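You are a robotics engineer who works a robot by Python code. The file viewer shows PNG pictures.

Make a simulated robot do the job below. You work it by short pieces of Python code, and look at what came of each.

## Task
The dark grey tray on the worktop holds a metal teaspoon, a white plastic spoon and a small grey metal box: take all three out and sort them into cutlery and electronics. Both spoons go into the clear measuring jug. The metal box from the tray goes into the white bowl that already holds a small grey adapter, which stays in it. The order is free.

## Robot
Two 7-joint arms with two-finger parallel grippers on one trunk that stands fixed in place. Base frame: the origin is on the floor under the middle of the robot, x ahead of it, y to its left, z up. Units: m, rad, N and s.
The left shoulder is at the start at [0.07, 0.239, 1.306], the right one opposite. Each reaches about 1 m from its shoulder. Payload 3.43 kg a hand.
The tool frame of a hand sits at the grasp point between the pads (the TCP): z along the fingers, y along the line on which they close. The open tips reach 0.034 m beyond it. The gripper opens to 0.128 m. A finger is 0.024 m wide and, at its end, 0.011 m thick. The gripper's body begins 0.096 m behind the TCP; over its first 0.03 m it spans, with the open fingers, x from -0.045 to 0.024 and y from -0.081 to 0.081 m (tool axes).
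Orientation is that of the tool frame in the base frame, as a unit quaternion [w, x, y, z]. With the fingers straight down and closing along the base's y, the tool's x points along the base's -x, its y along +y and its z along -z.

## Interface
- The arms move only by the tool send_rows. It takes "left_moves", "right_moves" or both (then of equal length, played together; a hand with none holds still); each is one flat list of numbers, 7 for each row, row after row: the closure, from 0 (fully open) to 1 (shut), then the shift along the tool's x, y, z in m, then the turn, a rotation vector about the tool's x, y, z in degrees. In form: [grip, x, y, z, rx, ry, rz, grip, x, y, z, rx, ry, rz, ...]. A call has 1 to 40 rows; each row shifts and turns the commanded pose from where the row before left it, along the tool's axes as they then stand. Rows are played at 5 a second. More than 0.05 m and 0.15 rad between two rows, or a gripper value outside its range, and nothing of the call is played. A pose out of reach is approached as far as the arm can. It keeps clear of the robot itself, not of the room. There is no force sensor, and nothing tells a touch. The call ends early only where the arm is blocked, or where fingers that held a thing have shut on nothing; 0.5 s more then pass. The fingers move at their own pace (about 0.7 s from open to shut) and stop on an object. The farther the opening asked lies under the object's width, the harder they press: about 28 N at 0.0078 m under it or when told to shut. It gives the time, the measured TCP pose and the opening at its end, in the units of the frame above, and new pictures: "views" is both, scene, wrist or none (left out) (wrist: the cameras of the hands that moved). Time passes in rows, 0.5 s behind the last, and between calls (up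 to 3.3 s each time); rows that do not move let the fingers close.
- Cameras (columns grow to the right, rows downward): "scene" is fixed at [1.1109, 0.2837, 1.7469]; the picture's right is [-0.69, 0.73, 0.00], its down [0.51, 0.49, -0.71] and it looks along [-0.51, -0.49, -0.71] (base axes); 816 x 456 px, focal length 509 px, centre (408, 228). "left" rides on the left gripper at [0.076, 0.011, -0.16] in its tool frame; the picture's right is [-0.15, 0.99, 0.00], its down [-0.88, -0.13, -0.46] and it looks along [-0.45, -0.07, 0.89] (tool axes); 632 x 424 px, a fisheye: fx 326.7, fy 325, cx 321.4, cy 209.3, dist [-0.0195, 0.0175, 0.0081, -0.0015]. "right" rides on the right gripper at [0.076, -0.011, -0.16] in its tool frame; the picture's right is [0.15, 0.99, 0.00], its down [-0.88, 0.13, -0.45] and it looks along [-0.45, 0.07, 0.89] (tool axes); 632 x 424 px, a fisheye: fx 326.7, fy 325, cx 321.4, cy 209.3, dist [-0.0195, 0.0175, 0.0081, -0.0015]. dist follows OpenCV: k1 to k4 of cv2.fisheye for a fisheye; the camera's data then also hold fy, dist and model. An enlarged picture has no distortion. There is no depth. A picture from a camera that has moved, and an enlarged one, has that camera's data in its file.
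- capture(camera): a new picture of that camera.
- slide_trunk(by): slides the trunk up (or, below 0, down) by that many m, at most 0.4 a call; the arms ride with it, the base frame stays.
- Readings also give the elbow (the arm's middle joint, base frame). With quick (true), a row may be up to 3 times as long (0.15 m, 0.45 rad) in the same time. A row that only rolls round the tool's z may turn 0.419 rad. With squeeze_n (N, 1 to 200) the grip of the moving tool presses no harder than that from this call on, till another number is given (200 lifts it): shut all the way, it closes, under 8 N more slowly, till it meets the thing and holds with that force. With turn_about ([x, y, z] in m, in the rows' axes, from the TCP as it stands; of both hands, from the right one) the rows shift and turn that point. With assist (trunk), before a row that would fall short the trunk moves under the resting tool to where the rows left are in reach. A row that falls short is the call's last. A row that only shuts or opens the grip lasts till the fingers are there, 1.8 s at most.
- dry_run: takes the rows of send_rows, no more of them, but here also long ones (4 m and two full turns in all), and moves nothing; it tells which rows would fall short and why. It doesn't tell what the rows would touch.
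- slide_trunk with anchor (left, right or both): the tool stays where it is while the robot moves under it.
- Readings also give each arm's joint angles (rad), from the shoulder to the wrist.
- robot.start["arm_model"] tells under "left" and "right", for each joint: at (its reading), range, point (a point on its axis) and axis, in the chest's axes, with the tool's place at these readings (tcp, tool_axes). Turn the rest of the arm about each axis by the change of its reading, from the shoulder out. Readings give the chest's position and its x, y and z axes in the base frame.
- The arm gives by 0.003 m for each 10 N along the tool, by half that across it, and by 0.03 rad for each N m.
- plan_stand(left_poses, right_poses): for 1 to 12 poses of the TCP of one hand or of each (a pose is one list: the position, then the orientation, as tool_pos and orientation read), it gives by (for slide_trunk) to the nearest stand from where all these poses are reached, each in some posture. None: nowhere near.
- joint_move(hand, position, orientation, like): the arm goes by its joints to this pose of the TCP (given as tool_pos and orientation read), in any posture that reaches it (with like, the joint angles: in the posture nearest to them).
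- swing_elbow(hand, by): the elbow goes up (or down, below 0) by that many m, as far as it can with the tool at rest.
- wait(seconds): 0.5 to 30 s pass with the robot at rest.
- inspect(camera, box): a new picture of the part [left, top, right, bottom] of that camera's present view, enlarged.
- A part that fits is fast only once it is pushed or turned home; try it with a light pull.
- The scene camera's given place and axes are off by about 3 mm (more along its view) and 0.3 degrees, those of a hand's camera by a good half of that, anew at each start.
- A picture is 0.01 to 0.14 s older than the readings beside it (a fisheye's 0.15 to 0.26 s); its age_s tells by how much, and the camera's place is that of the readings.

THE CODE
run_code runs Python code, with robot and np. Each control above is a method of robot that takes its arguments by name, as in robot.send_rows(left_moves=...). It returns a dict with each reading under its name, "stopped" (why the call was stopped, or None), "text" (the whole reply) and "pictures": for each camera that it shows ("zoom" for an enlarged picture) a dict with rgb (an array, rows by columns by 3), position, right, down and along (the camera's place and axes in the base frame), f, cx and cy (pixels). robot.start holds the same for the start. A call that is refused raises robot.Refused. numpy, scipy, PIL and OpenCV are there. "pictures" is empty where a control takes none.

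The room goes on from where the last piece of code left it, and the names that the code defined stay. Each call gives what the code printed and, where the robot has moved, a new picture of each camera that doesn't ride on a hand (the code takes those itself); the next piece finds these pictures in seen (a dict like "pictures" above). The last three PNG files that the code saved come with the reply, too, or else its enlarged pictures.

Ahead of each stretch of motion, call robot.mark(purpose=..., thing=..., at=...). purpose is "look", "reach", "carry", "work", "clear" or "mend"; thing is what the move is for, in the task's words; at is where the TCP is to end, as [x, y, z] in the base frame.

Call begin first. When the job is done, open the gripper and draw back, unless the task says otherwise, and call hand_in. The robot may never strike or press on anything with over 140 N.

Request:
begin()

```text
The code runs in /workdir/runs/start0.
time_s: 0.0
left_tool_pos: [0.5681, 0.1549, 1.2933]
left_orientation: [0.0, 0.0, 1.0, 0.0]
left_gripper_width: 0.1277
left_joint angles: [1.82, 0.565, -1.306, 1.737, 1.859, -1.918, 1.251]
left_elbow: [0.4321, 0.4407, 1.408]
right_tool_pos: [0.4351, -0.2901, 1.3268]
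right_orientation: [0.0, 0.0, 1.0, 0.001]
right_gripper_width: 0.1281
right_joint angles: [1.904, 0.948, -1.183, 2.096, -1.031, 2.009, -1.831]
right_elbow: [0.3263, -0.5732, 1.4062]
trunk travel left (down, up): [-0.787, 0.153]
chest position: [0.0056, -0.001, 1.3068]
chest axes: [[1.0, -0.0004, -0.0039], [0.0004, 1.0, 0.0006], [0.0039, -0.0006, 1.0]]
at 0 s; pictures: scene
```

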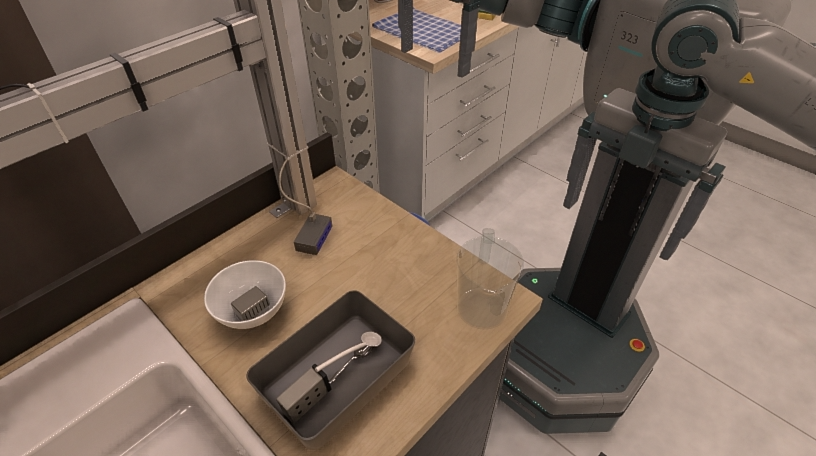

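```python
from PIL import Image
import json
print({k:(v if k not in('pictures','arm_model','text') else '..') for k,v in robot.start.items()})
print(robot.start['arm_model'])
s=robot.start['pictures']['scene']
print({k:v for k,v in s.items() if k!='rgb'})
z=robot.inspect(camera='scene',box=[240,285,420,445])
print({k:v for k,v in z['pictures']['zoom'].items() if k!='rgb'})
Image.fromarray(z['pictures']['zoom']['rgb']).save('z1.png')
Z1=z['pictures']['zoom']
l=robot.capture(camera='left'); r=robot.capture(camera='right')
L0=l['pictures']['left'];R0=r['pictures']['right']
Image.fromarray(L0['rgb']).save('l.png');Image.fromarray(R0['rgb']).save('r.png')
print({k:v for k,v in L0.items() if k!='rgb'})
print({k:v for k,v in R0.items() if k!='rgb'})
```

```text
{'stopped': None, 'text': '..', 'time_s': 0.0, 'left_tool_pos': [0.5681, 0.1549, 1.2933], 'left_orientation': [0.0, 0.0, 1.0, 0.0], 'left_gripper_width': 0.1277, 'left_joint angles': [1.82, 0.565, -1.306, 1.737, 1.859, -1.918, 1.251], 'left_elbow': [0.4321, 0.4407, 1.408], 'right_tool_pos': [0.4351, -0.2901, 1.3268], 'right_orientation': [0.0, 0.0, 1.0, 0.001], 'right_gripper_width': 0.1281, 'right_joint angles': [1.904, 0.948, -1.183, 2.096, -1.031, 2.009, -1.831], 'right_elbow': [0.3263, -0.5732, 1.4062], 'trunk travel left (down, up)': [-0.787, 0.153], 'chest position': [0.0056, -0.001, 1.3068], 'chest axes': [[1.0, -0.0004, -0.0039], [0.0004, 1.0, 0.0006], [0.0039, -0.0006, 1.0]], 'pictures': '..', 'arm_model': '..'}
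{'left': {'at': [1.82125, 0.56461, -1.30603, 1.73678, 1.8593, -1.91829, 1.25105], 'range': [[-1.15192, 2.96706], [-0.40143, 2.56563], [-2.56563, 2.56563], [0.03491, 2.51327], [-2.86234, 2.86234], [-2.00713, 2.00713], [-3.00197, 3.00197]], 'point': [[0.0649, 0.1641, 0.0005], [0.0649, 0.2402, 0.0005], [0.1699, 0.309, 0.0277], [0.4293, 0.4429, 0.1039], [0.4895, 0.3596, 0.1498], [0.5566, 0.1554, 0.2284], [0.5569, 0.1553, 0.1734]], 'axis': [[0.0, -1.0, 0.0006], [-0.2516, 0.0006, 0.9678], [-0.8176, -0.5352, -0.2122], [0.3783, -0.2215, -0.8988], [-0.293, 0.8923, -0.3433], [-0.9494, -0.314, -0.0057], [-0.0064, 0.0009, 1.0]], 'slides': [False, False, False, False, False, False, False], 'tcp': [0.5581, 0.1552, -0.0076], 'tool_axes': [[-1.0, 0.0004, -0.0064], [0.0004, 1.0, -0.0009], [0.0064, -0.0009, -1.0]]}, 'right': {'at': [1.90363, 0.94736, -1.18403, 2.09614, -1.03201, 2.00905, -1.83085], 'range': [[-1.15192, 2.96706], [-0.40143, 2.56563], [-2.56563, 2.56563], [0.03491, 2.51327], [-2.86234, 2.86234], [-2.00713, 2.00713], [-3.00197, 3.00197]], 'point': [[0.0649, -0.1625, 0.0007], [0.0649, -0.2387, 0.0008], [0.1357, -0.343, 0.0256], [0.32, -0.5688, 0.1033], [0.3699, -0.4886, 0.1645], [0.4225, -0.2882, 0.262], [0.4229, -0.2883, 0.207]], 'axis': [[0.0, -1.0, 0.0006], [0.3304, -0.0006, -0.9438], [0.551, -0.8118, 0.1934], [-0.595, -0.2198, 0.7731], [0.2299, 0.8752, 0.4257], [-0.9663, 0.2572, -0.0069], [0.0071, -0.0003, -1.0]], 'slides': [False, False, False, False, False, False, False], 'tcp': [0.4242, -0.2883, 0.026], 'tool_axes': [[-1.0, 0.0001, -0.0071], [0.0001, 1.0, -0.0003], [0.0071, -0.0003, -1.0]]}}
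{'position': array([1.1109, 0.2837, 1.7469]), 'right': array([-0.6886,  0.7251,  0.    ]), 'down': array([ 0.5129,  0.4871, -0.7068]), 'along': array([-0.5125, -0.4868, -0.7074]), 'f': 509.2, 'cx': 408.0, 'cy': 228.0, 'age_s': 0.019}
{'position': array([1.1109, 0.2837, 1.7469]), 'right': array([-0.6886,  0.7251,  0.    ]), 'down': array([ 0.5129,  0.4871, -0.7068]), 'along': array([-0.5125, -0.4868, -0.7074]), 'f': 1451.2, 'cx': 630.3, 'cy': -162.4, 'age_s': 0.019}
{'position': array([0.4927, 0.164 , 1.4537]), 'right': array([1.470e-01, 9.891e-01, 9.000e-04]), 'down': array([ 0.8809, -0.1313,  0.4547]), 'along': array([ 0.4498, -0.066 , -0.8907]), 'f': 326.7, 'cx': 321.4, 'cy': 209.3, 'fy': 325.0, 'dist': array([-0.0195,  0.0175,  0.0081, -0.0015]), 'model': 'fisheye', 'age_s': 0.213}
{'position': array([ 0.3584, -0.3009,  1.4876]), 'right': array([-1.451e-01,  9.894e-01,  3.000e-04]), 'down': array([0.8816, 0.1292, 0.454 ]), 'along': array([ 0.4491,  0.0662, -0.891 ]), 'f': 326.7, 'cx': 321.4, 'cy': 209.3, 'fy': 325.0, 'dist': array([-0.0195,  0.0175,  0.0081, -0.0015]), 'model': 'fisheye', 'age_s': 0.208}
at 0 s; pictures: z1.png, l.png, r.png
```

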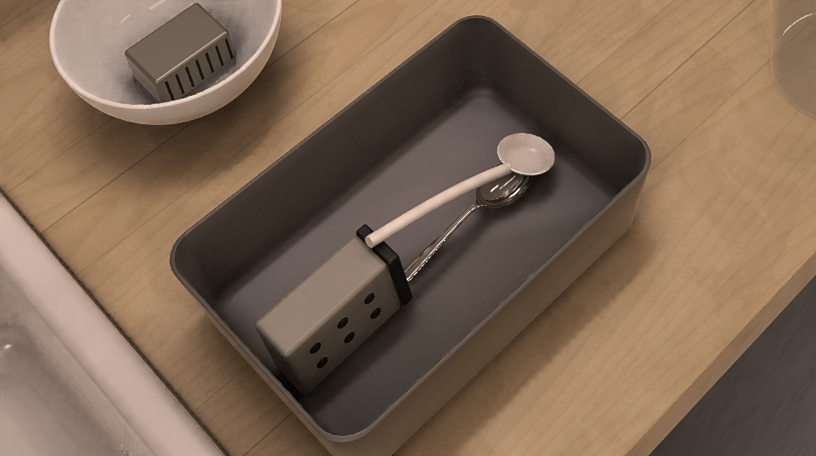

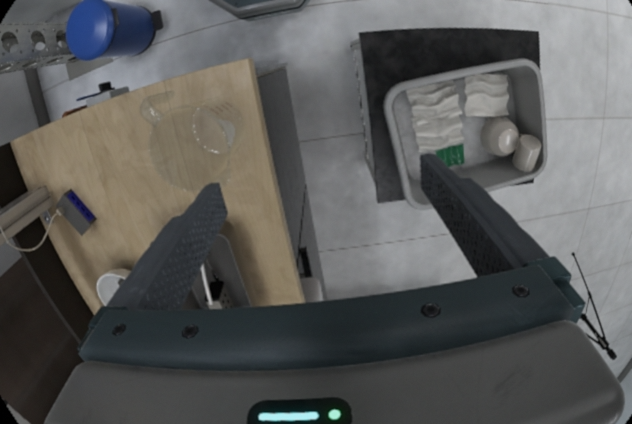

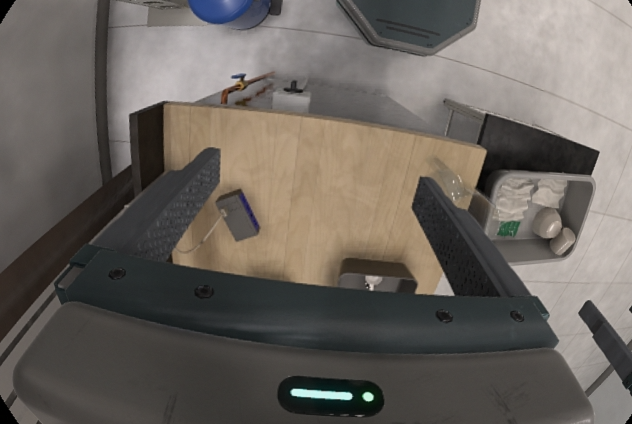

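```python
import cv2
from scipy.spatial.transform import Rotation as Rot
def ray(c,u,v):
    if c.get('model')=='fisheye':
        K=np.array([[c['f'],0,c['cx']],[0,c['fy'],c['cy']],[0,0,1.]])
        p=cv2.fisheye.undistortPoints(np.array([[[u,v]]],float),K,np.array(c['dist'],float))[0,0]
        x,y=p
    else:
        x=(u-c['cx'])/c['f']; y=(v-c['cy'])/c.get('fy',c['f'])
    d=x*np.array(c['right'])+y*np.array(c['down'])+np.array(c['along'])
    return np.array(c['position']),d/np.linalg.norm(d)
def proj(c,P):
    d=np.array(P,float)-c['position']
    x,y,z=d@c['right'],d@c['down'],d@c['along']
    if c.get('model')=='fisheye':
        r=np.hypot(x,y); th=np.arctan2(r,z); k=c['dist']
        td=th*(1+k[0]*th**2+k[1]*th**4+k[2]*th**6+k[3]*th**8)
        return np.array([c['cx']+c['f']*td*x/r,c['cy']+c['fy']*td*y/r])
    return np.array([c['cx']+c['f']*x/z,c['cy']+c.get('fy',c['f'])*y/z])
def onz(c,u,v,z):
    o,d=ray(c,u,v); return o+d*(z-o[2])/d[2]
def tri(*obs):
    A=np.zeros((3,3));b=np.zeros(3);rs=[]
    for c,u,v in obs:
        o,d=ray(c,u,v);M=np.eye(3)-np.outer(d,d);A+=M;b+=M@o;rs.append((o,M))
    P=np.linalg.solve(A,b)
    return P.round(4),[round(float(np.linalg.norm(M@(P-o))),4) for o,M in rs]
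def zoom(cam,box,name=None):
    z=robot.inspect(camera=cam,box=box)['pictures']['zoom']
    if name: Image.fromarray(z['rgb']).save(name)
    return z
np.set_printoptions(precision=4,suppress=True)
S0=robot.start['pictures']['scene']
print(tri((S0,541,298),(L0,250,58),(R0,486,148)))
print(tri((S0,336,167),(L0,12,143),(R0,165,102)))
Z2=zoom('scene',[270,320,400,425],'z2.png')
Z3=zoom('scene',[430,215,560,335],'z3.png')
Z4=zoom('left',[110,50,290,210],'z4.png')
```

```text
(array([0.4688, 0.0471, 0.9123]), [0.0031, 0.0061, 0.0041])
(array([ 0.4719, -0.5856,  0.9104]), [0.0009, 0.0068, 0.0062])
at 0 s; pictures: z2.png, z3.png, z4.png
```

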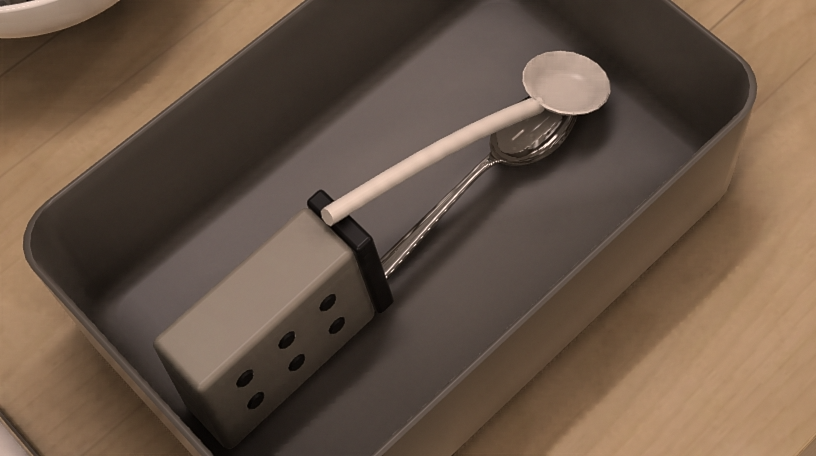

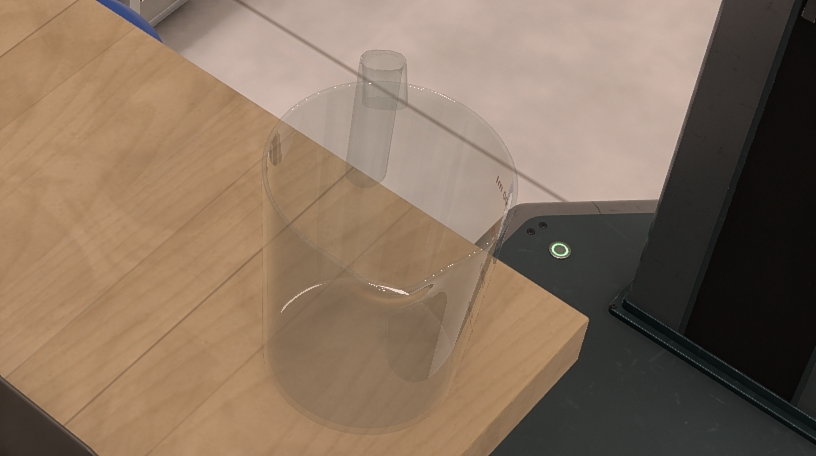

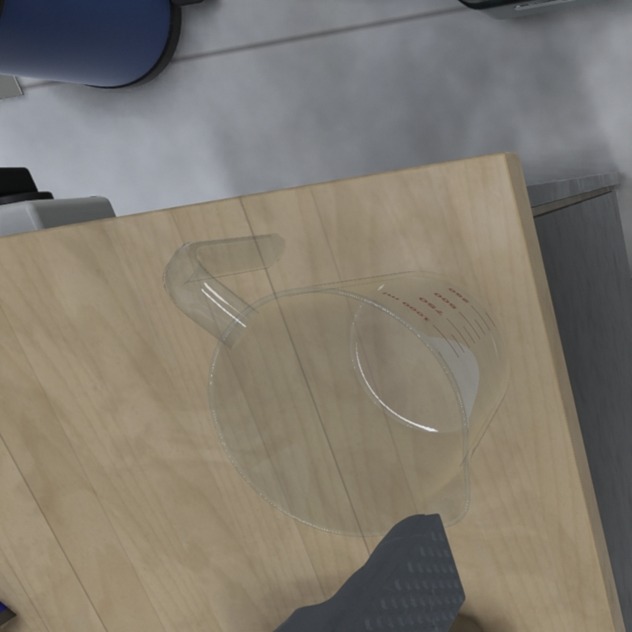

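```python
Z5=zoom('left',[170,225,270,325],'z5.png')
Z6=zoom('right',[325,225,435,315],'z6.png')
Z7=zoom('scene',[190,245,300,345],'z7.png')
```

```text
at 0 s; pictures: z5.png, z6.png, z7.png
```

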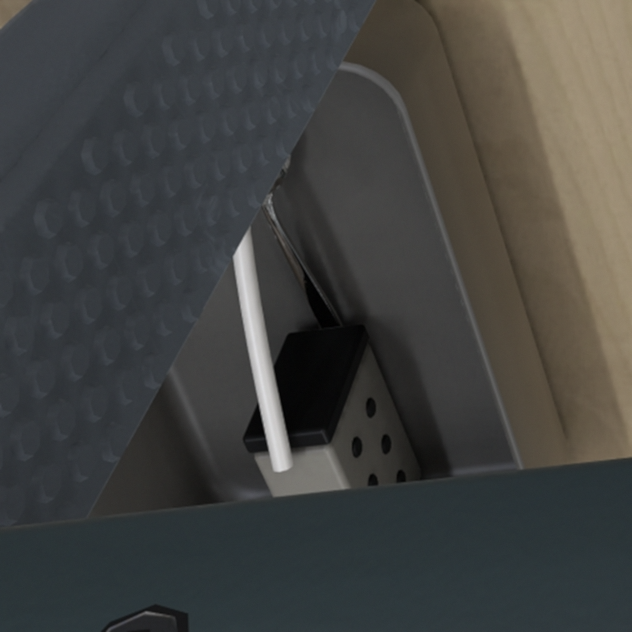

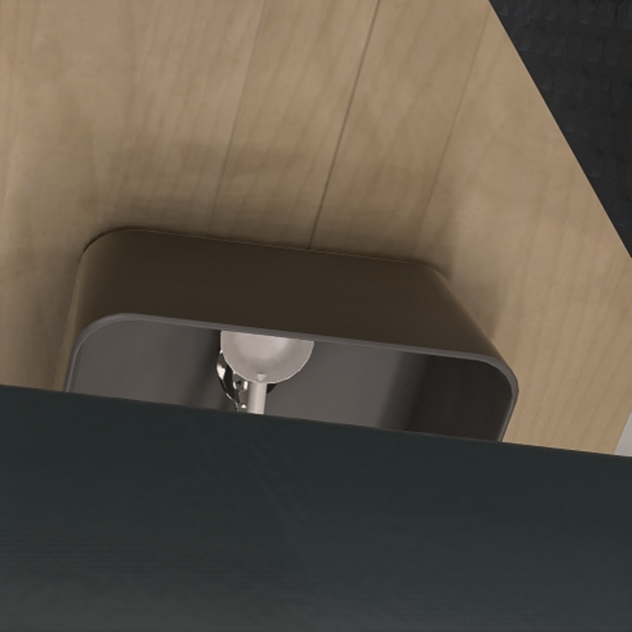

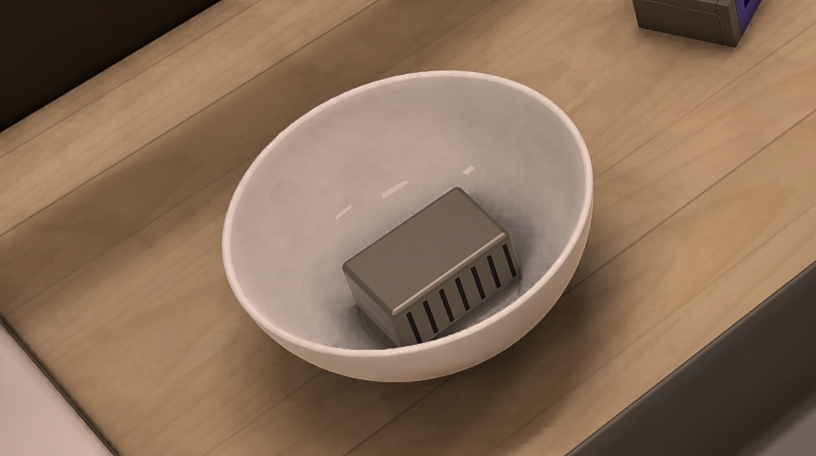

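```python
print('white end',tri((Z2,329,215),(Z5,282,467)))
print('white neck',tri((Z2,540,103),(Z6,260,380)))
print('metal neck',tri((Z2,492,160),(Z5,268,203),(Z6,241,405)))
print('cap',tri((Z2,320,190),(Z5,243,438)),tri((Z2,371,235),(Z5,327,432)),tri((Z2,393,298),(Z5,364,326)))
print('holes',tri((Z2,327,302),(Z5,357,447)),tri((Z2,337,325),(Z5,371,407)),tri((Z2,297,362),(Z5,386,444)))
print('corner',tri((Z3,588,317),(Z4,505,152)))
print('spout',tri((Z3,408,294),(Z4,463,520)))
from scipy.optimize import least_squares
def fitcircle(obs,x0):
    def f(p):
        return [np.linalg.norm(onz(c,u,v,p[2])[:2]-p[:2])-p[3] for c,u,v in obs]
    r=least_squares(f,x0);return r.x,np.abs(r.fun).max()
obs=[(Z3,263,165),(Z3,280,118),(Z3,330,87),(Z3,420,87),(Z3,470,108),(Z3,505,143),(Z3,518,185),(Z3,280,220),(Z3,320,258),
(Z4,211,400),(Z4,228,335),(Z4,300,290),(Z4,370,302),(Z4,430,345),(Z4,467,420),(Z4,235,470),(Z4,290,517),(Z4,350,535)]
print('jug rim',fitcircle(obs,[.56,-.03,1.05,.06]))
for z in (0.97,0.98,0.99):
    print(z,[onz(Z1,u,v,z)[:2] for u,v in [(200,222),(440,30),(510,30),(630,128),(630,190),(380,425),(310,425),(185,290)]])
    print('   ',[onz(Z6,u,v,z)[:2] for u,v in [(130,316),(470,355),(68,370),(512,420)]],[onz(Z5,u,v,z)[:2] for u,v in [(412,130),(520,460)]])
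```

```text
white end (array([ 0.9052, -0.1193,  0.995 ]), [0.0023, 0.0023])
white neck (array([ 0.7987, -0.1213,  0.9443]), [0.0013, 0.0013])
metal neck (array([ 0.8275, -0.1219,  0.9341]), [0.0023, 0.0056, 0.0044])
cap (array([ 0.8983, -0.1349,  0.9856]), [0.0021, 0.0021]) (array([ 0.898 , -0.1037,  0.9882]), [0.0012, 0.0012]) (array([ 0.8947, -0.1041,  0.9346]), [0.0016, 0.0016])
holes (array([ 0.9223, -0.1044,  0.9702]), [0.002, 0.002]) (array([ 0.9209, -0.1041,  0.9505]), [0.0021, 0.0021]) (array([ 0.9407, -0.104 ,  0.9496]), [0.0022, 0.0022])
corner (array([0.4749, 0.0504, 0.9253]), [0.0005, 0.0005])
spout (array([0.6315, 0.0245, 1.0726]), [0.0039, 0.0039])
jug rim (array([ 0.578 , -0.0231,  1.0678,  0.0594]), np.float64(0.003115590853666847))
0.97 [array([ 0.9611, -0.2137]), array([ 0.7674, -0.218 ]), array([ 0.7352, -0.1841]), array([ 0.7359, -0.0728]), array([ 0.7682, -0.0421]), array([ 0.9654, -0.0406]), array([ 0.9913, -0.0679]), array([ 0.9926, -0.1831])]
    [array([ 0.7557, -0.1857]), array([ 0.7553, -0.0542]), array([ 0.7846, -0.2044]), array([ 0.784 , -0.0293])] [array([ 0.7887, -0.0473]), array([ 0.9385, -0.0481])]
0.98 [array([ 0.9631, -0.2073]), array([ 0.7718, -0.2115]), array([ 0.74 , -0.178]), array([ 0.7407, -0.0682]), array([ 0.7726, -0.0379]), array([ 0.9672, -0.0364]), array([ 0.9929, -0.0634]), array([ 0.9941, -0.1771])]
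    [array([ 0.7481, -0.1879]), array([ 0.7476, -0.059 ]), array([ 0.7764, -0.2063]), array([ 0.7758, -0.0346])] [array([ 0.7826, -0.0429]), array([ 0.9293, -0.0437])]
0.99 [array([ 0.965 , -0.2009]), array([ 0.7762, -0.2051]), array([ 0.7449, -0.172 ]), array([ 0.7456, -0.0636]), array([ 0.777 , -0.0337]), array([ 0.9691, -0.0322]), array([ 0.9944, -0.0589]), array([ 0.9956, -0.1711])]
    [array([ 0.7404, -0.1901]), array([ 0.7399, -0.0638]), array([ 0.7681, -0.2081]), array([ 0.7675, -0.0398])] [array([ 0.7765, -0.0385]), array([ 0.92  , -0.0393])]
at 0 s; pictures: none, as the robot has not moved
```

```python
R0m=np.diag([-1.,1,-1])
def Rt(alpha,yaw=0,roll=0):
    # alpha: fingers tilt toward +x (deg); roll about x; yaw about z
    return (Rot.from_euler('z',yaw,degrees=True)*Rot.from_euler('x',roll,degrees=True)*Rot.from_euler('y',-alpha,degrees=True)).as_matrix()@R0m
def quat(R):
    q=Rot.from_matrix(R).as_quat();return [q[3],q[0],q[1],q[2]]
def q2R(q): return Rot.from_quat([q[1],q[2],q[3],q[0]]).as_matrix()
print(Rt(40))
for name,p,a in [('w',[.87,-.12,1.005],10),('w',[.87,-.12,1.005],15),('w',[.87,-.12,1.005],20),('w',[.87,-.12,1.005],25),('b',[.93,-.12,.98],30),('b',[.93,-.12,.98],35),('b',[.93,-.12,.98],40),('b',[.93,-.12,.98],45),('m',[.83,-.12,.96],40),('j',[.595,-.023,1.045],50),('j',[.57,-.023,1.02],-20),('bowl',[.87,-.33,1.0],30)]:
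    r=robot.plan_stand(right_poses=[p+quat(Rt(a))]);print(name,a,r['text'][:200])
for z in (0.98,0.99,1.0):
    obs=[(Z7,u,v) for u,v in [(222,245),(240,180),(300,113),(370,80),(450,70),(530,88),(580,130),(594,185),(570,250),(500,316),(400,353),(320,349),(250,310)]]
    P=np.array([onz(c,u,v,z)[:2] for c,u,v in obs])
    r=least_squares(lambda p:np.linalg.norm(P-p[:2],axis=1)-p[2],[.87,-.33,.07]);print(z,r.x,np.abs(r.fun).max())
for z in (0.95,0.96,0.97):
    print(z,[onz(Z7,u,v,z)[:2] for u,v in [(343,266),(457,186),(509,234),(393,315)]])
print('box top',[onz(Z2,u,v,0.985) for u,v in [(155,342),(203,390),(352,250),(308,208)]])
print('post',onz(S0,305,210,0.923))
```

```text
[[-0.766   0.      0.6428]
 [ 0.      1.      0.    ]
 [-0.6428  0.     -0.766 ]]
w 10 by: None
w 15 by: None
w 20 by: -0.1
w 25 by: 0.0
b 30 by: None
b 35 by: None
b 40 by: -0.1
b 45 by: -0.1
m 40 by: -0.1
j 50 by: 0.0
j -20 by: 0.0
bowl 30 by: -0.1
0.98 [ 0.8881 -0.3542  0.0751] 0.0012368947265616465
0.99 [ 0.891  -0.3459  0.0741] 0.0012207662398480285
1.0 [ 0.8939 -0.3376  0.0731] 0.0012046377422191834
0.95 [array([ 0.9176, -0.3711]), array([ 0.8596, -0.3723]), array([ 0.8594, -0.3342]), array([ 0.9173, -0.3343])]
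0.96 [array([ 0.9201, -0.3629]), array([ 0.8627, -0.3641]), array([ 0.8625, -0.3265]), array([ 0.9197, -0.3266])]
0.97 [array([ 0.9225, -0.3546]), array([ 0.8659, -0.3558]), array([ 0.8657, -0.3187]), array([ 0.9221, -0.3188])]
box top [array([ 0.9794, -0.128 ,  0.985 ]), array([ 0.9784, -0.1006,  0.985 ]), array([ 0.9063, -0.1044,  0.985 ]), array([ 0.9066, -0.1302,  0.985 ])]
post [ 0.6384 -0.5019  0.923 ]
at 0 s; pictures: scene
```

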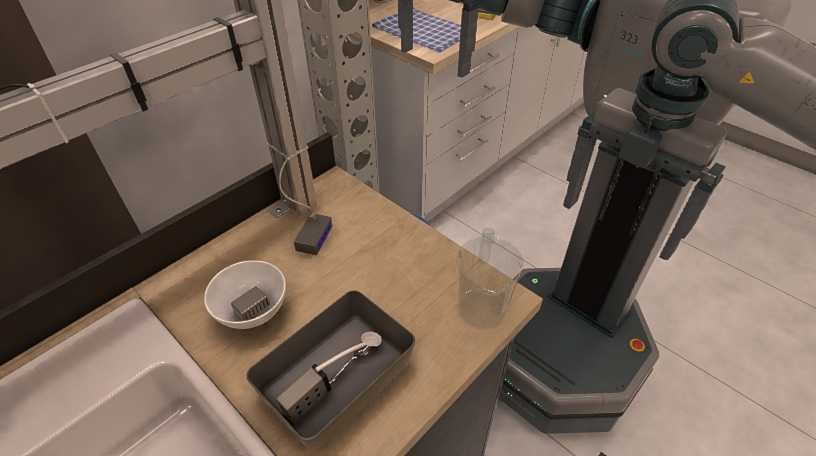

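```python
AM=robot.start['arm_model']['right']
def fk(q,chest=None):
    chest=np.array(robot.start['chest position']) if chest is None else np.array(chest)
    C=np.array(robot.start['chest axes']).T
    R=np.eye(3);t=np.zeros(3);pts=[]
    for i in range(7):
        p=np.array(AM['point'][i]);a=np.array(AM['axis'][i]);a=a/np.linalg.norm(a)
        pts.append(chest+C@(R@p+t))
        Ri=Rot.from_rotvec(a*(q[i]-AM['at'][i])).as_matrix()
        t=R@(p-Ri@p)+t;R=R@Ri
    return chest+C@(R@np.array(AM['tcp'])+t),C@R@np.array(AM['tool_axes']).T,np.array(pts)
q0=np.array(robot.start['right_joint angles'])
print(fk(q0))
for e in (0.035,0.2,0.3,0.5,0.7,0.9):
    q=q0.copy();q[3]=e;P=fk(q)[2];print(e,np.linalg.norm(P[5]-P[1]))
st={'p':np.array(robot.start['right_tool_pos']),'R':q2R(robot.start['right_orientation']),'g':0.0}
def rows_from(poses,p=None,R=None):
    p=st['p'] if p is None else p;R=st['R'] if R is None else R;out=[]
    for pn,Rn,g in poses:
        out+= [float(g)]+list(R.T@(np.array(pn)-p))+list(Rot.from_matrix(R.T@Rn).as_rotvec(degrees=True))
        p=np.array(pn);R=Rn
    return [float(x) for x in out]
def dry(poses):
    r=robot.dry_run(right_moves=rows_from(poses));print(r['text']);return r
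r=dry([([.82,-.12,1.10],Rt(25),.7),([.87,-.12,1.005],Rt(25),.7)])
print(r)
r=dry([([.85,-.12,1.07],Rt(42),.7),([.925,-.12,.98],Rt(42),.7)])
r=dry([([.82,-.12,1.10],Rt(25),1),([.6,-.023,1.2],Rt(50,15),1),([.595,-.023,1.045],Rt(50,15),1)])
r=dry([([.83,-.12,.96],Rt(40),1),([.8,-.12,1.1],Rt(40),1),([.57,-.023,1.18],Rt(-20,0),1),([.57,-.023,1.02],Rt(-20,0),1)])
```

```text
(array([ 0.4296, -0.2896,  1.3314]), array([[-1.    ,  0.0004,  0.0035],
       [ 0.0004,  1.    ,  0.0014],
       [-0.0035,  0.0014, -1.    ]]), array([[ 0.0704, -0.1635,  1.3071],
       [ 0.0704, -0.2397,  1.3072],
       [ 0.1412, -0.3441,  1.3317],
       [ 0.3255, -0.5702,  1.4086],
       [ 0.3757, -0.4901,  1.4697],
       [ 0.4287, -0.2899,  1.5674],
       [ 0.4289, -0.2899,  1.5124]]))
0.035 0.7660767836592135
0.2 0.767795229846677
0.3 0.7663301176228685
0.5 0.7577443268800343
0.7 0.741700603247956
0.9 0.7183667908969421
every row is in reach
{'stopped': None, 'text': 'every row is in reach', 'every row is in reach': '', 'pictures': {}}
every row is in reach
every row is in reach
every row is in reach
at 0 s; pictures: scene
```

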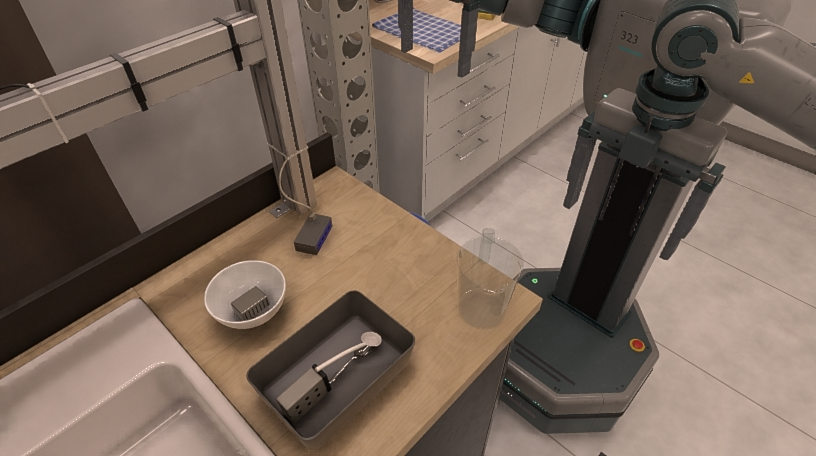

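```python
from scipy.spatial.transform import Slerp
from scipy.ndimage import gaussian_filter1d
def path(wps,v=0.035,w=0.10,blend=0.02,nmin=2):
    """wps: list of (p,R,g); returns smooth row poses from the present command"""
    W=[(st['p'],st['R'],st['g'])]+[(np.array(p,float),R,g) for p,R,g in wps]
    s=[0]
    for a,b in zip(W[:-1],W[1:]):
        s.append(s[-1]+max(np.linalg.norm(b[0]-a[0]),Rot.from_matrix(a[1].T@b[1]).magnitude()*v/w,1e-4))
    s=np.array(s);L=s[-1];N=600;u=np.linspace(0,L,N)
    rv=[Rot.from_matrix(W[0][1].T@x[1]).as_rotvec() for x in W]
    X=np.array([list(x[0])+list(r)+[x[2]] for x,r in zip(W,rv)])
    Y=np.stack([np.interp(u,s,X[:,k]) for k in range(7)],1)
    if len(wps)>1 and blend>0:
        E=np.vstack([2*Y[0]-Y[:0:-1],Y,2*Y[-1]-Y[-2::-1]])
        Y=gaussian_filter1d(E,blend/L*N,axis=0)[N-1:2*N-1]
    n=nmin
    while True:
        k=np.arange(n)+.5;sp=np.minimum(1,np.minimum(k/2.5,(n-k)/3.0))
        if L*sp.max()/sp.sum()<=v:break
        n+=1
    c=np.cumsum(sp)/sp.sum()*L
    out=[]
    for ci in c:
        y=np.array([np.interp(ci,u,Y[:,k]) for k in range(7)])
        out.append((y[:3],W[0][1]@Rot.from_rotvec(y[3:6]).as_matrix(),float(np.clip(y[6],0,1))))
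    out[-1]=W[-1]
    return out
def play(poses,**kw):
    global last
    r=robot.send_rows(right_moves=rows_from(poses),**kw);last=r
    st['p'],st['R'],st['g']=np.array(poses[-1][0]),poses[-1][1],poses[-1][2]
    pm=np.array(r['right_tool_pos']);Rm=q2R(r['right_orientation'])
    print('rows',len(poses),'stopped',r['stopped'],'pos',pm,'err',pm-st['p'],'rot err',Rot.from_matrix(st['R'].T@Rm).as_rotvec(degrees=True),'w',r['right_gripper_width'])
    print(' q',r['right_joint angles'],'elbow',r['right_elbow'],'chest',r.get('chest position'),'left',r.get('left_tool_pos'))
    if r['stopped']:
        print(r['text']);st['p'],st['R']=pm,Rm
    return r
def go(wps,v=0.035,w=0.10,blend=0.02,**kw): return play(path(wps,v,w,blend),**kw)
def G(width): return 1-width/0.128
def cap(cam,name=None):
    c=robot.capture(camera=cam)['pictures'][cam]
    if name: Image.fromarray(c['rgb']).save(name)
    return c
robot.mark(purpose='reach',thing='white plastic spoon',at=[0.868,-0.12,1.005])
go([([.825,-.12,1.10],Rt(22),G(.05))],v=0.04)
A0=cap('right','a0.png')
A1=zoom('right',[235,70,405,270],'a1.png')
print(proj(A0,[.89,-.346,.97]))
u,v=proj(A0,[.89,-.346,.97]);A2=zoom('right',[int(u-85),int(v-85),int(u+85),int(v+85)],'a2.png')
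```

```text
rows 15 stopped None pos [ 0.8232 -0.1199  1.1021] err [-0.0018  0.0001  0.0021] rot err [ 0.381  -0.0133  0.1593] w 0.0509
 q [1.628, 0.342, -1.632, 1.203, -1.81, 1.306, -2.238] elbow [0.4868, -0.3534, 1.3277] chest [0.0065, 0.0, 1.3061] left [0.5683, 0.1555, 1.2943]
[116.624  127.7576]
at 4 s; pictures: scene, a0.png, a1.png, a2.png
```

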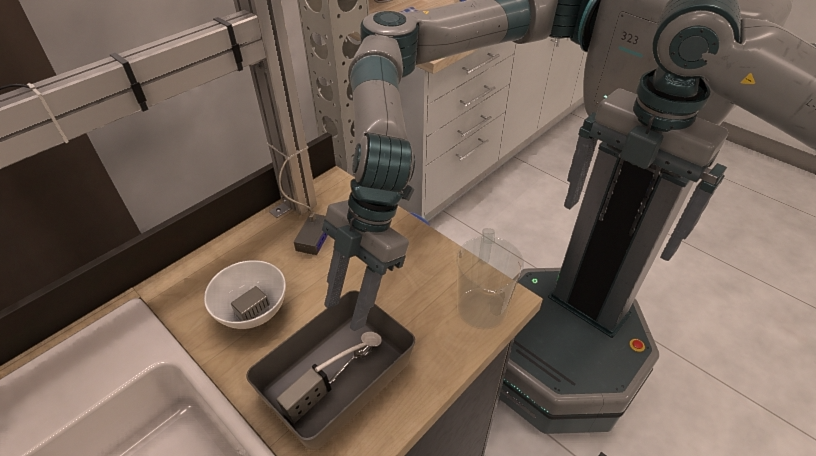

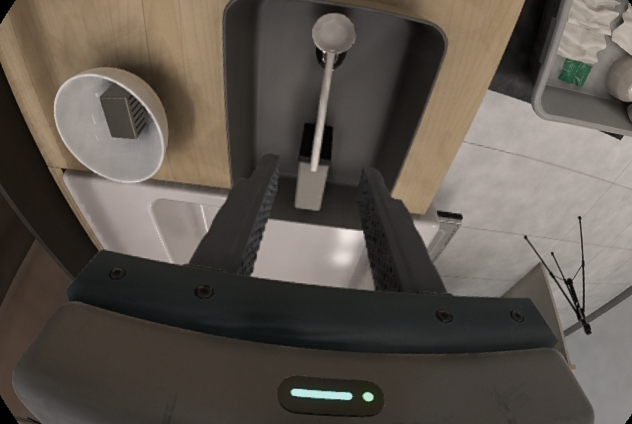

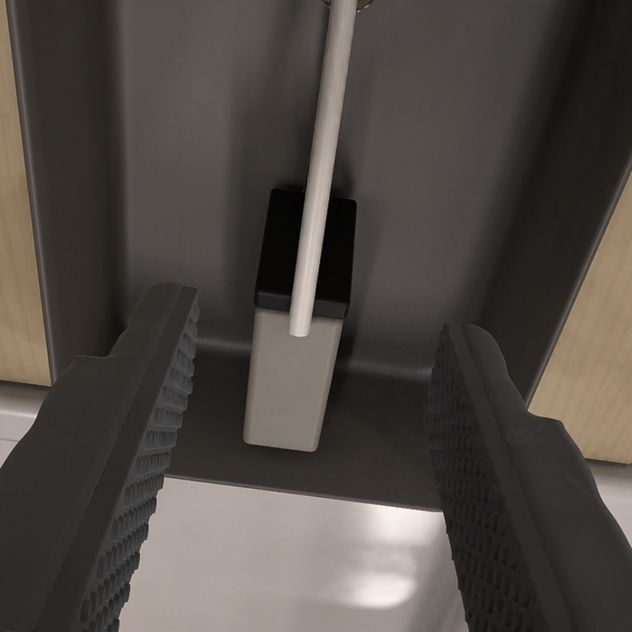

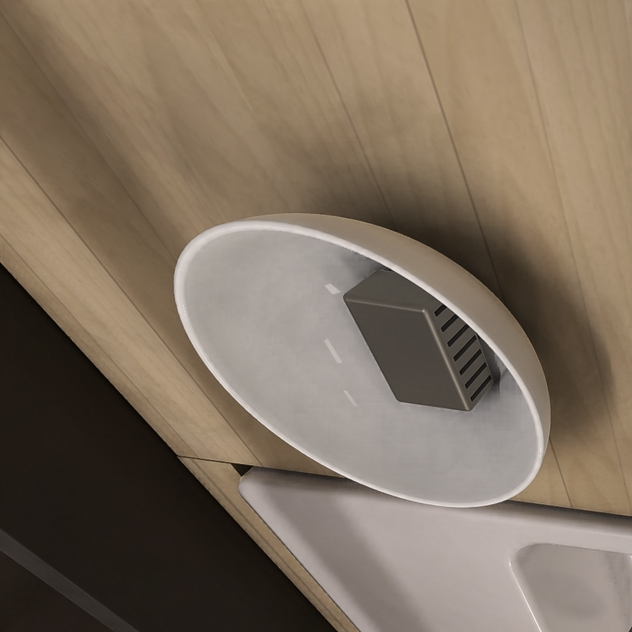

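```python
A3=zoom('right',[270,0,390,120],'a3.png')
B1=zoom('scene',[290,230,430,370],'b1.png')
print(A1['position'])
print('white end',tri((Z2,329,215),(A1,298,333)))
print('cap',tri((Z2,320,190),(A1,255,292)),tri((Z2,371,235),(A1,349,305)),tri((Z2,393,298),(A1,356,201)))
print('box far',tri((Z2,155,342),(A1,245,443)),tri((Z2,203,390),(A1,315,451)))
print('adapter',tri((Z7,343,266),(A2,398,400)),tri((Z7,457,186),(A2,344,296)),tri((Z7,509,234),(A2,428,309)),tri((Z7,393,315),(A2,469,410)))
obs=[(Z7,u,v) for u,v in [(222,245),(240,180),(300,113),(370,80),(450,70),(530,88),(580,130),(594,185),(570,250),(500,316),(400,353),(320,349),(250,310)]]+[(A2,u,v) for u,v in [(174,285),(195,238),(245,222),(330,238),(420,283),(500,360),(543,440),(520,490),(455,507),(370,488),(280,440),(205,363)]]
print('bowl',fitcircle(obs,[.89,-.346,.99,.074]))
```

```text
[ 0.6934 -0.1309  1.2206]
white end (array([ 0.904 , -0.1227,  0.9869]), [0.0016, 0.0016])
cap (array([ 0.897 , -0.1385,  0.9778]), [0.0016, 0.0016]) (array([ 0.8961, -0.1079,  0.9792]), [0.001, 0.001]) (array([ 0.8928, -0.1079,  0.9249]), [0.0011, 0.0011])
box far (array([ 0.9778, -0.1362,  0.9734]), [0.0018, 0.0018]) (array([ 0.977 , -0.1083,  0.9733]), [0.0018, 0.0018])
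adapter (array([ 0.9178, -0.3712,  0.9521]), [0.0014, 0.0014]) (array([ 0.8603, -0.3709,  0.9531]), [0.0009, 0.0009]) (array([ 0.8602, -0.3329,  0.9532]), [0.001, 0.001]) (array([ 0.9176, -0.3343,  0.9522]), [0.0013, 0.0013])
bowl (array([ 0.8893, -0.3521,  0.9844,  0.0743]), np.float64(0.00363561100868956))
at 4 s; pictures: a3.png, b1.png
```

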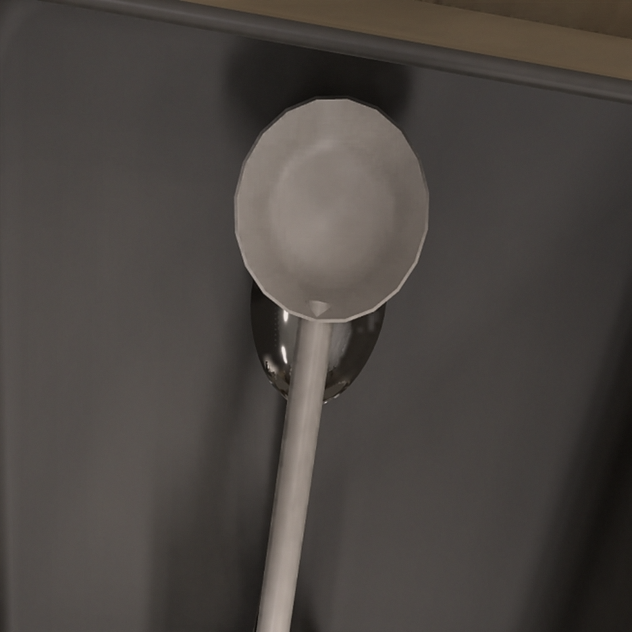

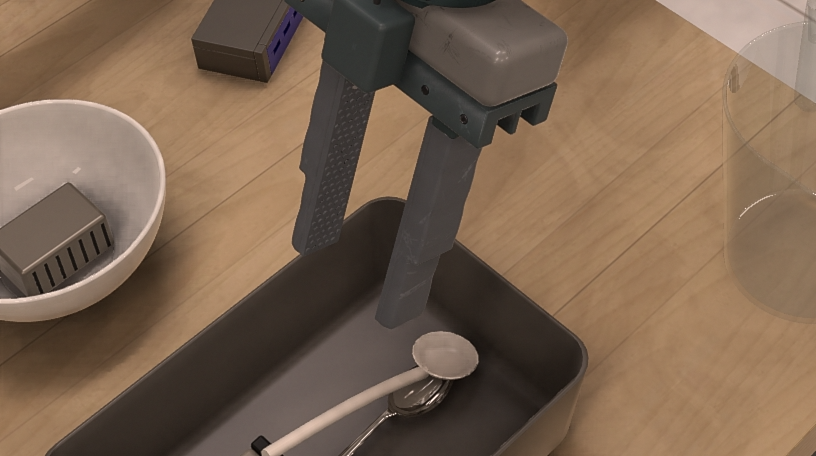

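```python
from PIL import ImageDraw
def tips(r,hand='right'):
    p=np.array(r[hand+'_tool_pos']);R=q2R(r[hand+'_orientation']);w=r[hand+'_gripper_width']/2
    return [p+R@np.array([sx*.012,sy*(w+t),.034]) for sy in(-1,1) for t in (0,.011) for sx in (-1,1)]
def overlay(c,pts,name,lines=(),scale=1):
    im=Image.fromarray(c['rgb']).resize((c['rgb'].shape[1]*scale,c['rgb'].shape[0]*scale),Image.BICUBIC);d=ImageDraw.Draw(im)
    for P in pts:
        u,v=proj(c,P)*scale;d.ellipse([u-2,v-2,u+2,v+2],fill=(255,0,0))
    for Ln in lines: d.line([tuple(proj(c,P)*scale) for P in Ln],fill=(0,255,0))
    im.save(name)
RA=last
B2=zoom('scene',[315,285,395,340])
overlay(B2,tips(RA),'b2.png')
print([proj(B2,P) for P in tips(RA)])
A4=zoom('right',[250,120,400,220]);overlay(A4,tips(RA),'a4.png')
print([proj(A4,P) for P in tips(RA)])
B3=zoom('scene',[550,180,700,270]);overlay(B3,tips(RA,'left'),'b3.png')
print([proj(B3,P) for P in tips(RA,'left')])
```

```text
[array([180.0474, 198.4719]), array([271.695 , 158.9333]), array([143.7406, 166.3476]), array([235.5713, 127.736 ]), array([354.4053, 352.7437]), array([445.0361, 308.6343]), array([393.5212, 387.3534]), array([483.8925, 342.1914])]
[array([135.8627, 408.867 ]), array([150.4877, 265.3384]), array([ 66.9296, 399.4827]), array([ 77.8608, 254.9005]), array([448.5202, 451.4309]), array([479.5451, 312.6299]), array([514.7557, 460.448 ]), array([549.1804, 322.6378])]
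[array([130.5729, 164.0763]), array([175.6272, 121.4337]), array([ 95.6352, 145.3347]), array([140.9486, 103.323 ]), array([578.4631, 404.3377]), array([619.4125, 353.1982]), array([621.1008, 427.2099]), array([661.5839, 375.222 ])]
at 4 s; pictures: b2.png, a4.png, b3.png
```

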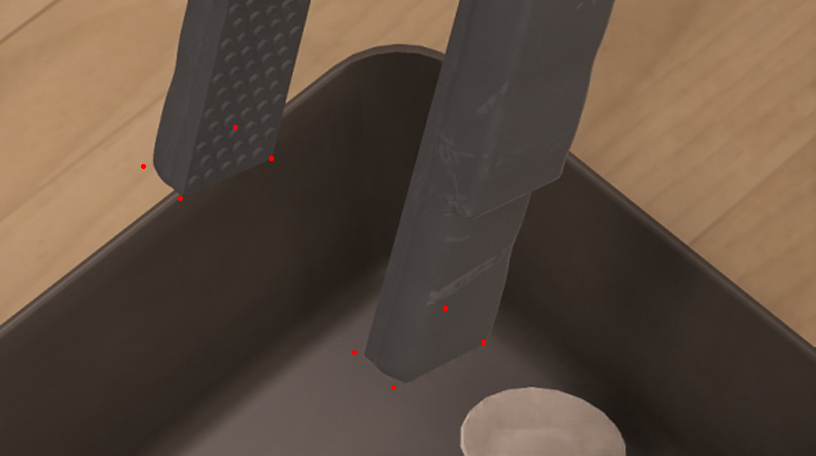

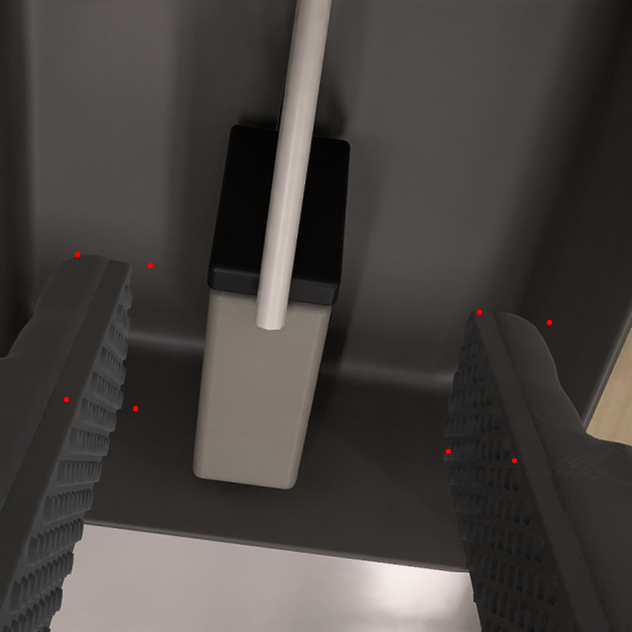

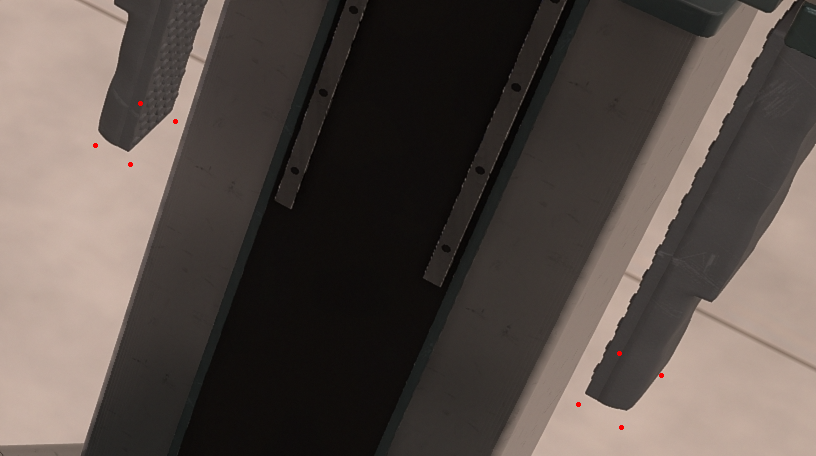

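```python
CAL={'s':np.zeros(6),'l':np.zeros(6),'r':np.zeros(6)}
def kind(c):
    if np.linalg.norm(c['position']-S0['position'])<1e-3: return 's'
    if np.linalg.norm(c['position']-L0['position'])<0.02: return 'l'
    return 'r'
def cc(c,cal=None):
    x=(cal or CAL)[kind(c)]
    M=np.array([c['right'],c['down'],c['along']]).T
    M2=M@Rot.from_rotvec(x[:3]).as_matrix()
    d=dict(c);d['position']=c['position']+M@x[3:];d['right'],d['down'],d['along']=M2.T
    return d
PT={
'wend':[(Z2,329,215),(Z5,282,467),(A1,298,331)],
'wneck':[(Z2,540,103),(Z6,260,380),(A3,317,318)],
'mneck':[(Z2,492,160),(Z5,268,203),(A3,305,407)],
'cap1':[(Z2,320,190),(Z5,243,438),(A1,255,292)],
'cap2':[(Z2,371,235),(Z5,327,432),(A1,349,305)],
'cap3':[(Z2,393,298),(Z5,364,326),(A1,356,201)],
'h1':[(Z2,327,302),(Z5,357,447)],'h2':[(Z2,337,325),(Z5,371,407)],
'corner':[(Z3,588,317),(Z4,505,152),(R0,486,148)],
'far1':[(Z2,155,342),(A1,245,443)],'far2':[(Z2,203,390),(A1,315,451)],
'a1':[(Z7,343,266),(A2,398,400)],'a2':[(Z7,457,186),(A2,344,296)],'a3':[(Z7,509,234),(A2,428,309)],'a4':[(Z7,393,315),(A2,469,410)],
}
T=tips(RA);TL=tips(RA,'left')
KN=[(B2,T[0],T[4],(182,196),(365,353)),(A4,T[1],T[5],(131,262),(479,311)),(B3,TL[0],TL[4],(129,151),(586,393))]
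def bundle():
    names=list(PT);x0=np.concatenate([np.zeros(18)]+[tri(*PT[n])[0] for n in names])
    def f(x):
        cal={'s':x[:6],'l':x[6:12],'r':x[12:18]}
        res=list(x[:3]/.004)+list(x[3:6]/np.array([.0025,.0025,.004]))+list(x[6:9]/.003)+list(x[9:12]/.0017)+list(x[12:15]/.003)+list(x[15:18]/.0017)
        for i,n in enumerate(names):
            P=x[18+3*i:21+3*i]
            for c,u,v in PT[n]:
                dist=np.linalg.norm(P-c['position'])
                res+=list((proj(cc(c,cal),P)-[u,v])/c['f']*dist/(0.0005+0.001*dist))
        for c,P1,P2,a,b in KN:
            c2=cc(c,cal);dist=np.linalg.norm(P1-c['position'])
            res+=list((proj(c2,P1)+proj(c2,P2)-a-b)/2/c['f']*dist/(0.0004 if kind(c)=='r' else 0.0008))
        return np.array(res)
    r=least_squares(f,x0,loss='soft_l1',x_scale=1e-3)
    CAL.update({'s':r.x[:6],'l':r.x[6:12],'r':r.x[12:18]})
    print(CAL,'rms',np.sqrt((r.fun**2).mean()))
    return {n:r.x[18+3*i:21+3*i] for i,n in enumerate(names)}
PP=bundle()
for k,v in PP.items():print(k,v)
def ony(c,u,v,y):
    o,d=ray(c,u,v); return o+d*(y-o[1])/d[1]
print([ony(cc(Z2),u,v,-0.1215) for u,v in [(329,215),(370,190),(410,166),(450,144),(490,124),(530,108),(566,83)]])
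print([onz(cc(A3),u,v,.94) for u,v in [(335,98),(235,205),(429,205),(317,320)]],[onz(cc(A1),u,v,z) for u,v,z in [(307,270,.981),(316,200,.974),(345,0,.95)]])
obs=[(Z3,263,165),(Z3,280,118),(Z3,330,87),(Z3,420,87),(Z3,470,108),(Z3,505,143),(Z3,518,185),(Z3,280,220),(Z3,320,258),
(Z4,211,400),(Z4,228,335),(Z4,300,290),(Z4,370,302),(Z4,430,345),(Z4,467,420),(Z4,235,470),(Z4,290,517),(Z4,350,535)]
print('jug rim',fitcircle([(cc(c),u,v) for c,u,v in obs],[.56,-.03,1.05,.06]))
```

```text
{'s': array([-0.001 ,  0.0002,  0.0071, -0.0005,  0.0004,  0.0009]), 'l': array([ 0.0068,  0.0005, -0.0001,  0.0003, -0.0027, -0.0009]), 'r': array([-0.0014, -0.0018,  0.0018,  0.0018,  0.0001,  0.0006])} rms 0.49967788793602697
wend [ 0.9046 -0.1229  0.987 ]
wneck [ 0.8007 -0.1224  0.9447]
mneck [ 0.8261 -0.1224  0.9305]
cap1 [ 0.8978 -0.1385  0.9781]
cap2 [ 0.8974 -0.1073  0.9793]
cap3 [ 0.894  -0.1076  0.9252]
h1 [ 0.9219 -0.1081  0.9612]
h2 [ 0.9205 -0.1079  0.9411]
corner [0.4677 0.0481 0.9099]
far1 [ 0.9788 -0.1364  0.9741]
far2 [ 0.978  -0.1085  0.9741]
a1 [ 0.9181 -0.3712  0.9524]
a2 [ 0.8607 -0.3706  0.9529]
a3 [ 0.8607 -0.3326  0.9532]
a4 [ 0.918  -0.3342  0.9525]
[array([ 0.9052, -0.1215,  0.9886]), array([ 0.8859, -0.1215,  0.9825]), array([ 0.8665, -0.1215,  0.9761]), array([ 0.8465, -0.1215,  0.9681]), array([ 0.826 , -0.1215,  0.9585]), array([ 0.8048, -0.1215,  0.9458]), array([ 0.7844, -0.1215,  0.9414])]
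[array([ 0.7644, -0.1254,  0.94  ]), array([ 0.7845, -0.1416,  0.94  ]), array([ 0.7789, -0.1046,  0.94  ]), array([ 0.803 , -0.1226,  0.94  ])] [array([ 0.884 , -0.1228,  0.981 ]), array([ 0.8626, -0.1231,  0.974 ]), array([ 0.8124, -0.1228,  0.95  ])]
jug rim (array([ 0.5742, -0.0257,  1.0589,  0.0602]), np.float64(0.0026246503802655127))
at 4 s; pictures: none, as the robot has not moved
```

```python
gw=np.array([.874,-.1228,.977]);Rw=Rt(22);pw=gw-0.025*Rw[:,2]
print(pw)
robot.mark(purpose='reach',thing='white plastic spoon',at=list(map(float,pw)))
go([(pw,Rw,G(.03))],v=0.025)
C0=cap('right','c0.png')
C1=zoom('scene',[280,310,400,410],'c1.png')
```

```text
[ 0.8646 -0.1228  1.0002]
rows 7 stopped None pos [ 0.8631 -0.123   1.0027] err [-0.0015 -0.0002  0.0025] rot err [0.4717 0.0991 0.025 ] w 0.03
 q [1.491, 0.243, -1.656, 0.935, -1.845, 1.154, -2.368] elbow [0.4925, -0.3087, 1.2716] chest [0.0066, 0.0001, 1.3061] left [0.5682, 0.1556, 1.2943]
at 6 s; pictures: scene, c0.png, c1.png
```

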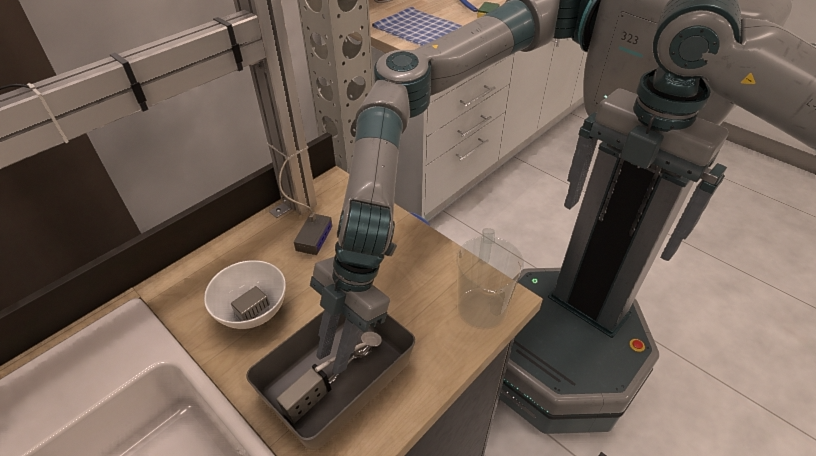

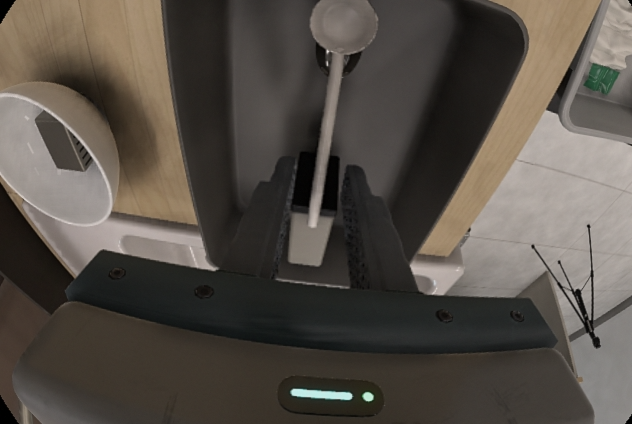

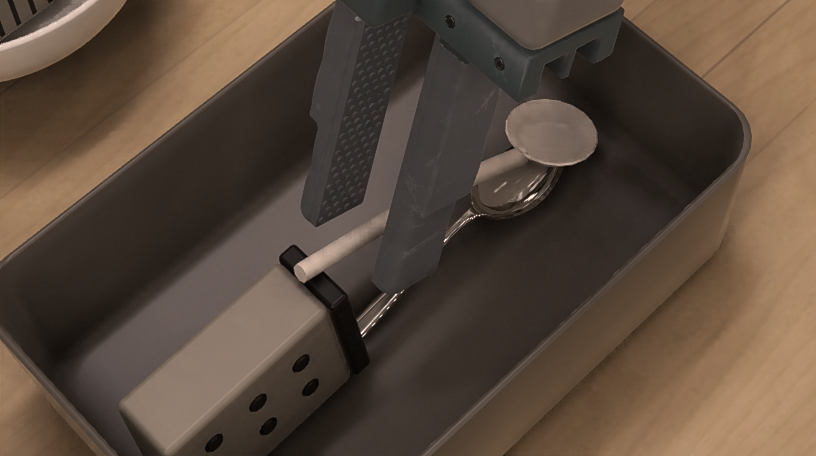

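```python
P=np.array([onz(cc(Z3),u,v,.91)[:2] for u,v in [(268,370),(290,405),(330,428),(370,434),(410,428),(440,408)]]+[onz(cc(Z4),u,v,.91)[:2] for u,v in [(420,271),(470,290),(500,330),(510,370)]])
r=least_squares(lambda p:np.linalg.norm(P-p[:2],axis=1)-p[2],[.57,-.02,.05]);print('jug base',r.x,np.abs(r.fun).max())
print('handle top',tri((cc(Z3),384,55),(cc(Z4),172,272)))
pw2=pw+0.003*Rw[:,2]
play([(pw2,Rw,G(.03)),(pw2,Rw,1.0)],squeeze_n=20)
RW=last
robot.mark(purpose='carry',thing='white plastic spoon',at=[0.585,-0.02,1.04])
if 0.003<last['right_gripper_width']<0.012:
    go([(pw2+[-.002,0,.04],Rw,1),(pw2+[-.03,0,.12],Rt(26),1)],v=0.025)
D0=cap('right','d0.png')
D1=zoom('scene',[270,250,470,420],'d1.png')
```

```text
jug base [ 0.5718 -0.0265  0.0489] 0.0019065884599550748
handle top (array([ 0.4988, -0.0836,  1.0442]), [0.0019, 0.0019])
rows 2 stopped None pos [ 0.8649 -0.1223  0.9989] err [-0.0009  0.0005  0.0015] rot err [ 0.225   0.2116 -0.0437] w 0.0059
 q [1.485, 0.237, -1.656, 0.922, -1.843, 1.148, -2.375] elbow [0.4904, -0.308, 1.2676] chest [0.0066, 0.0002, 1.3061] left [0.5684, 0.1557, 1.2942]
rows 8 stopped None pos [ 0.8352 -0.123   1.1189] err [-0.0006 -0.0002  0.0015] rot err [0.3607 0.234  0.0343] w 0.0059
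 q [1.649, 0.353, -1.635, 1.22, -1.85, 1.276, -2.218] elbow [0.4831, -0.3578, 1.3359] chest [0.0066, 0.0001, 1.3061] left [0.5685, 0.1556, 1.2942]
at 10 s; pictures: scene, d0.png, d1.png
```

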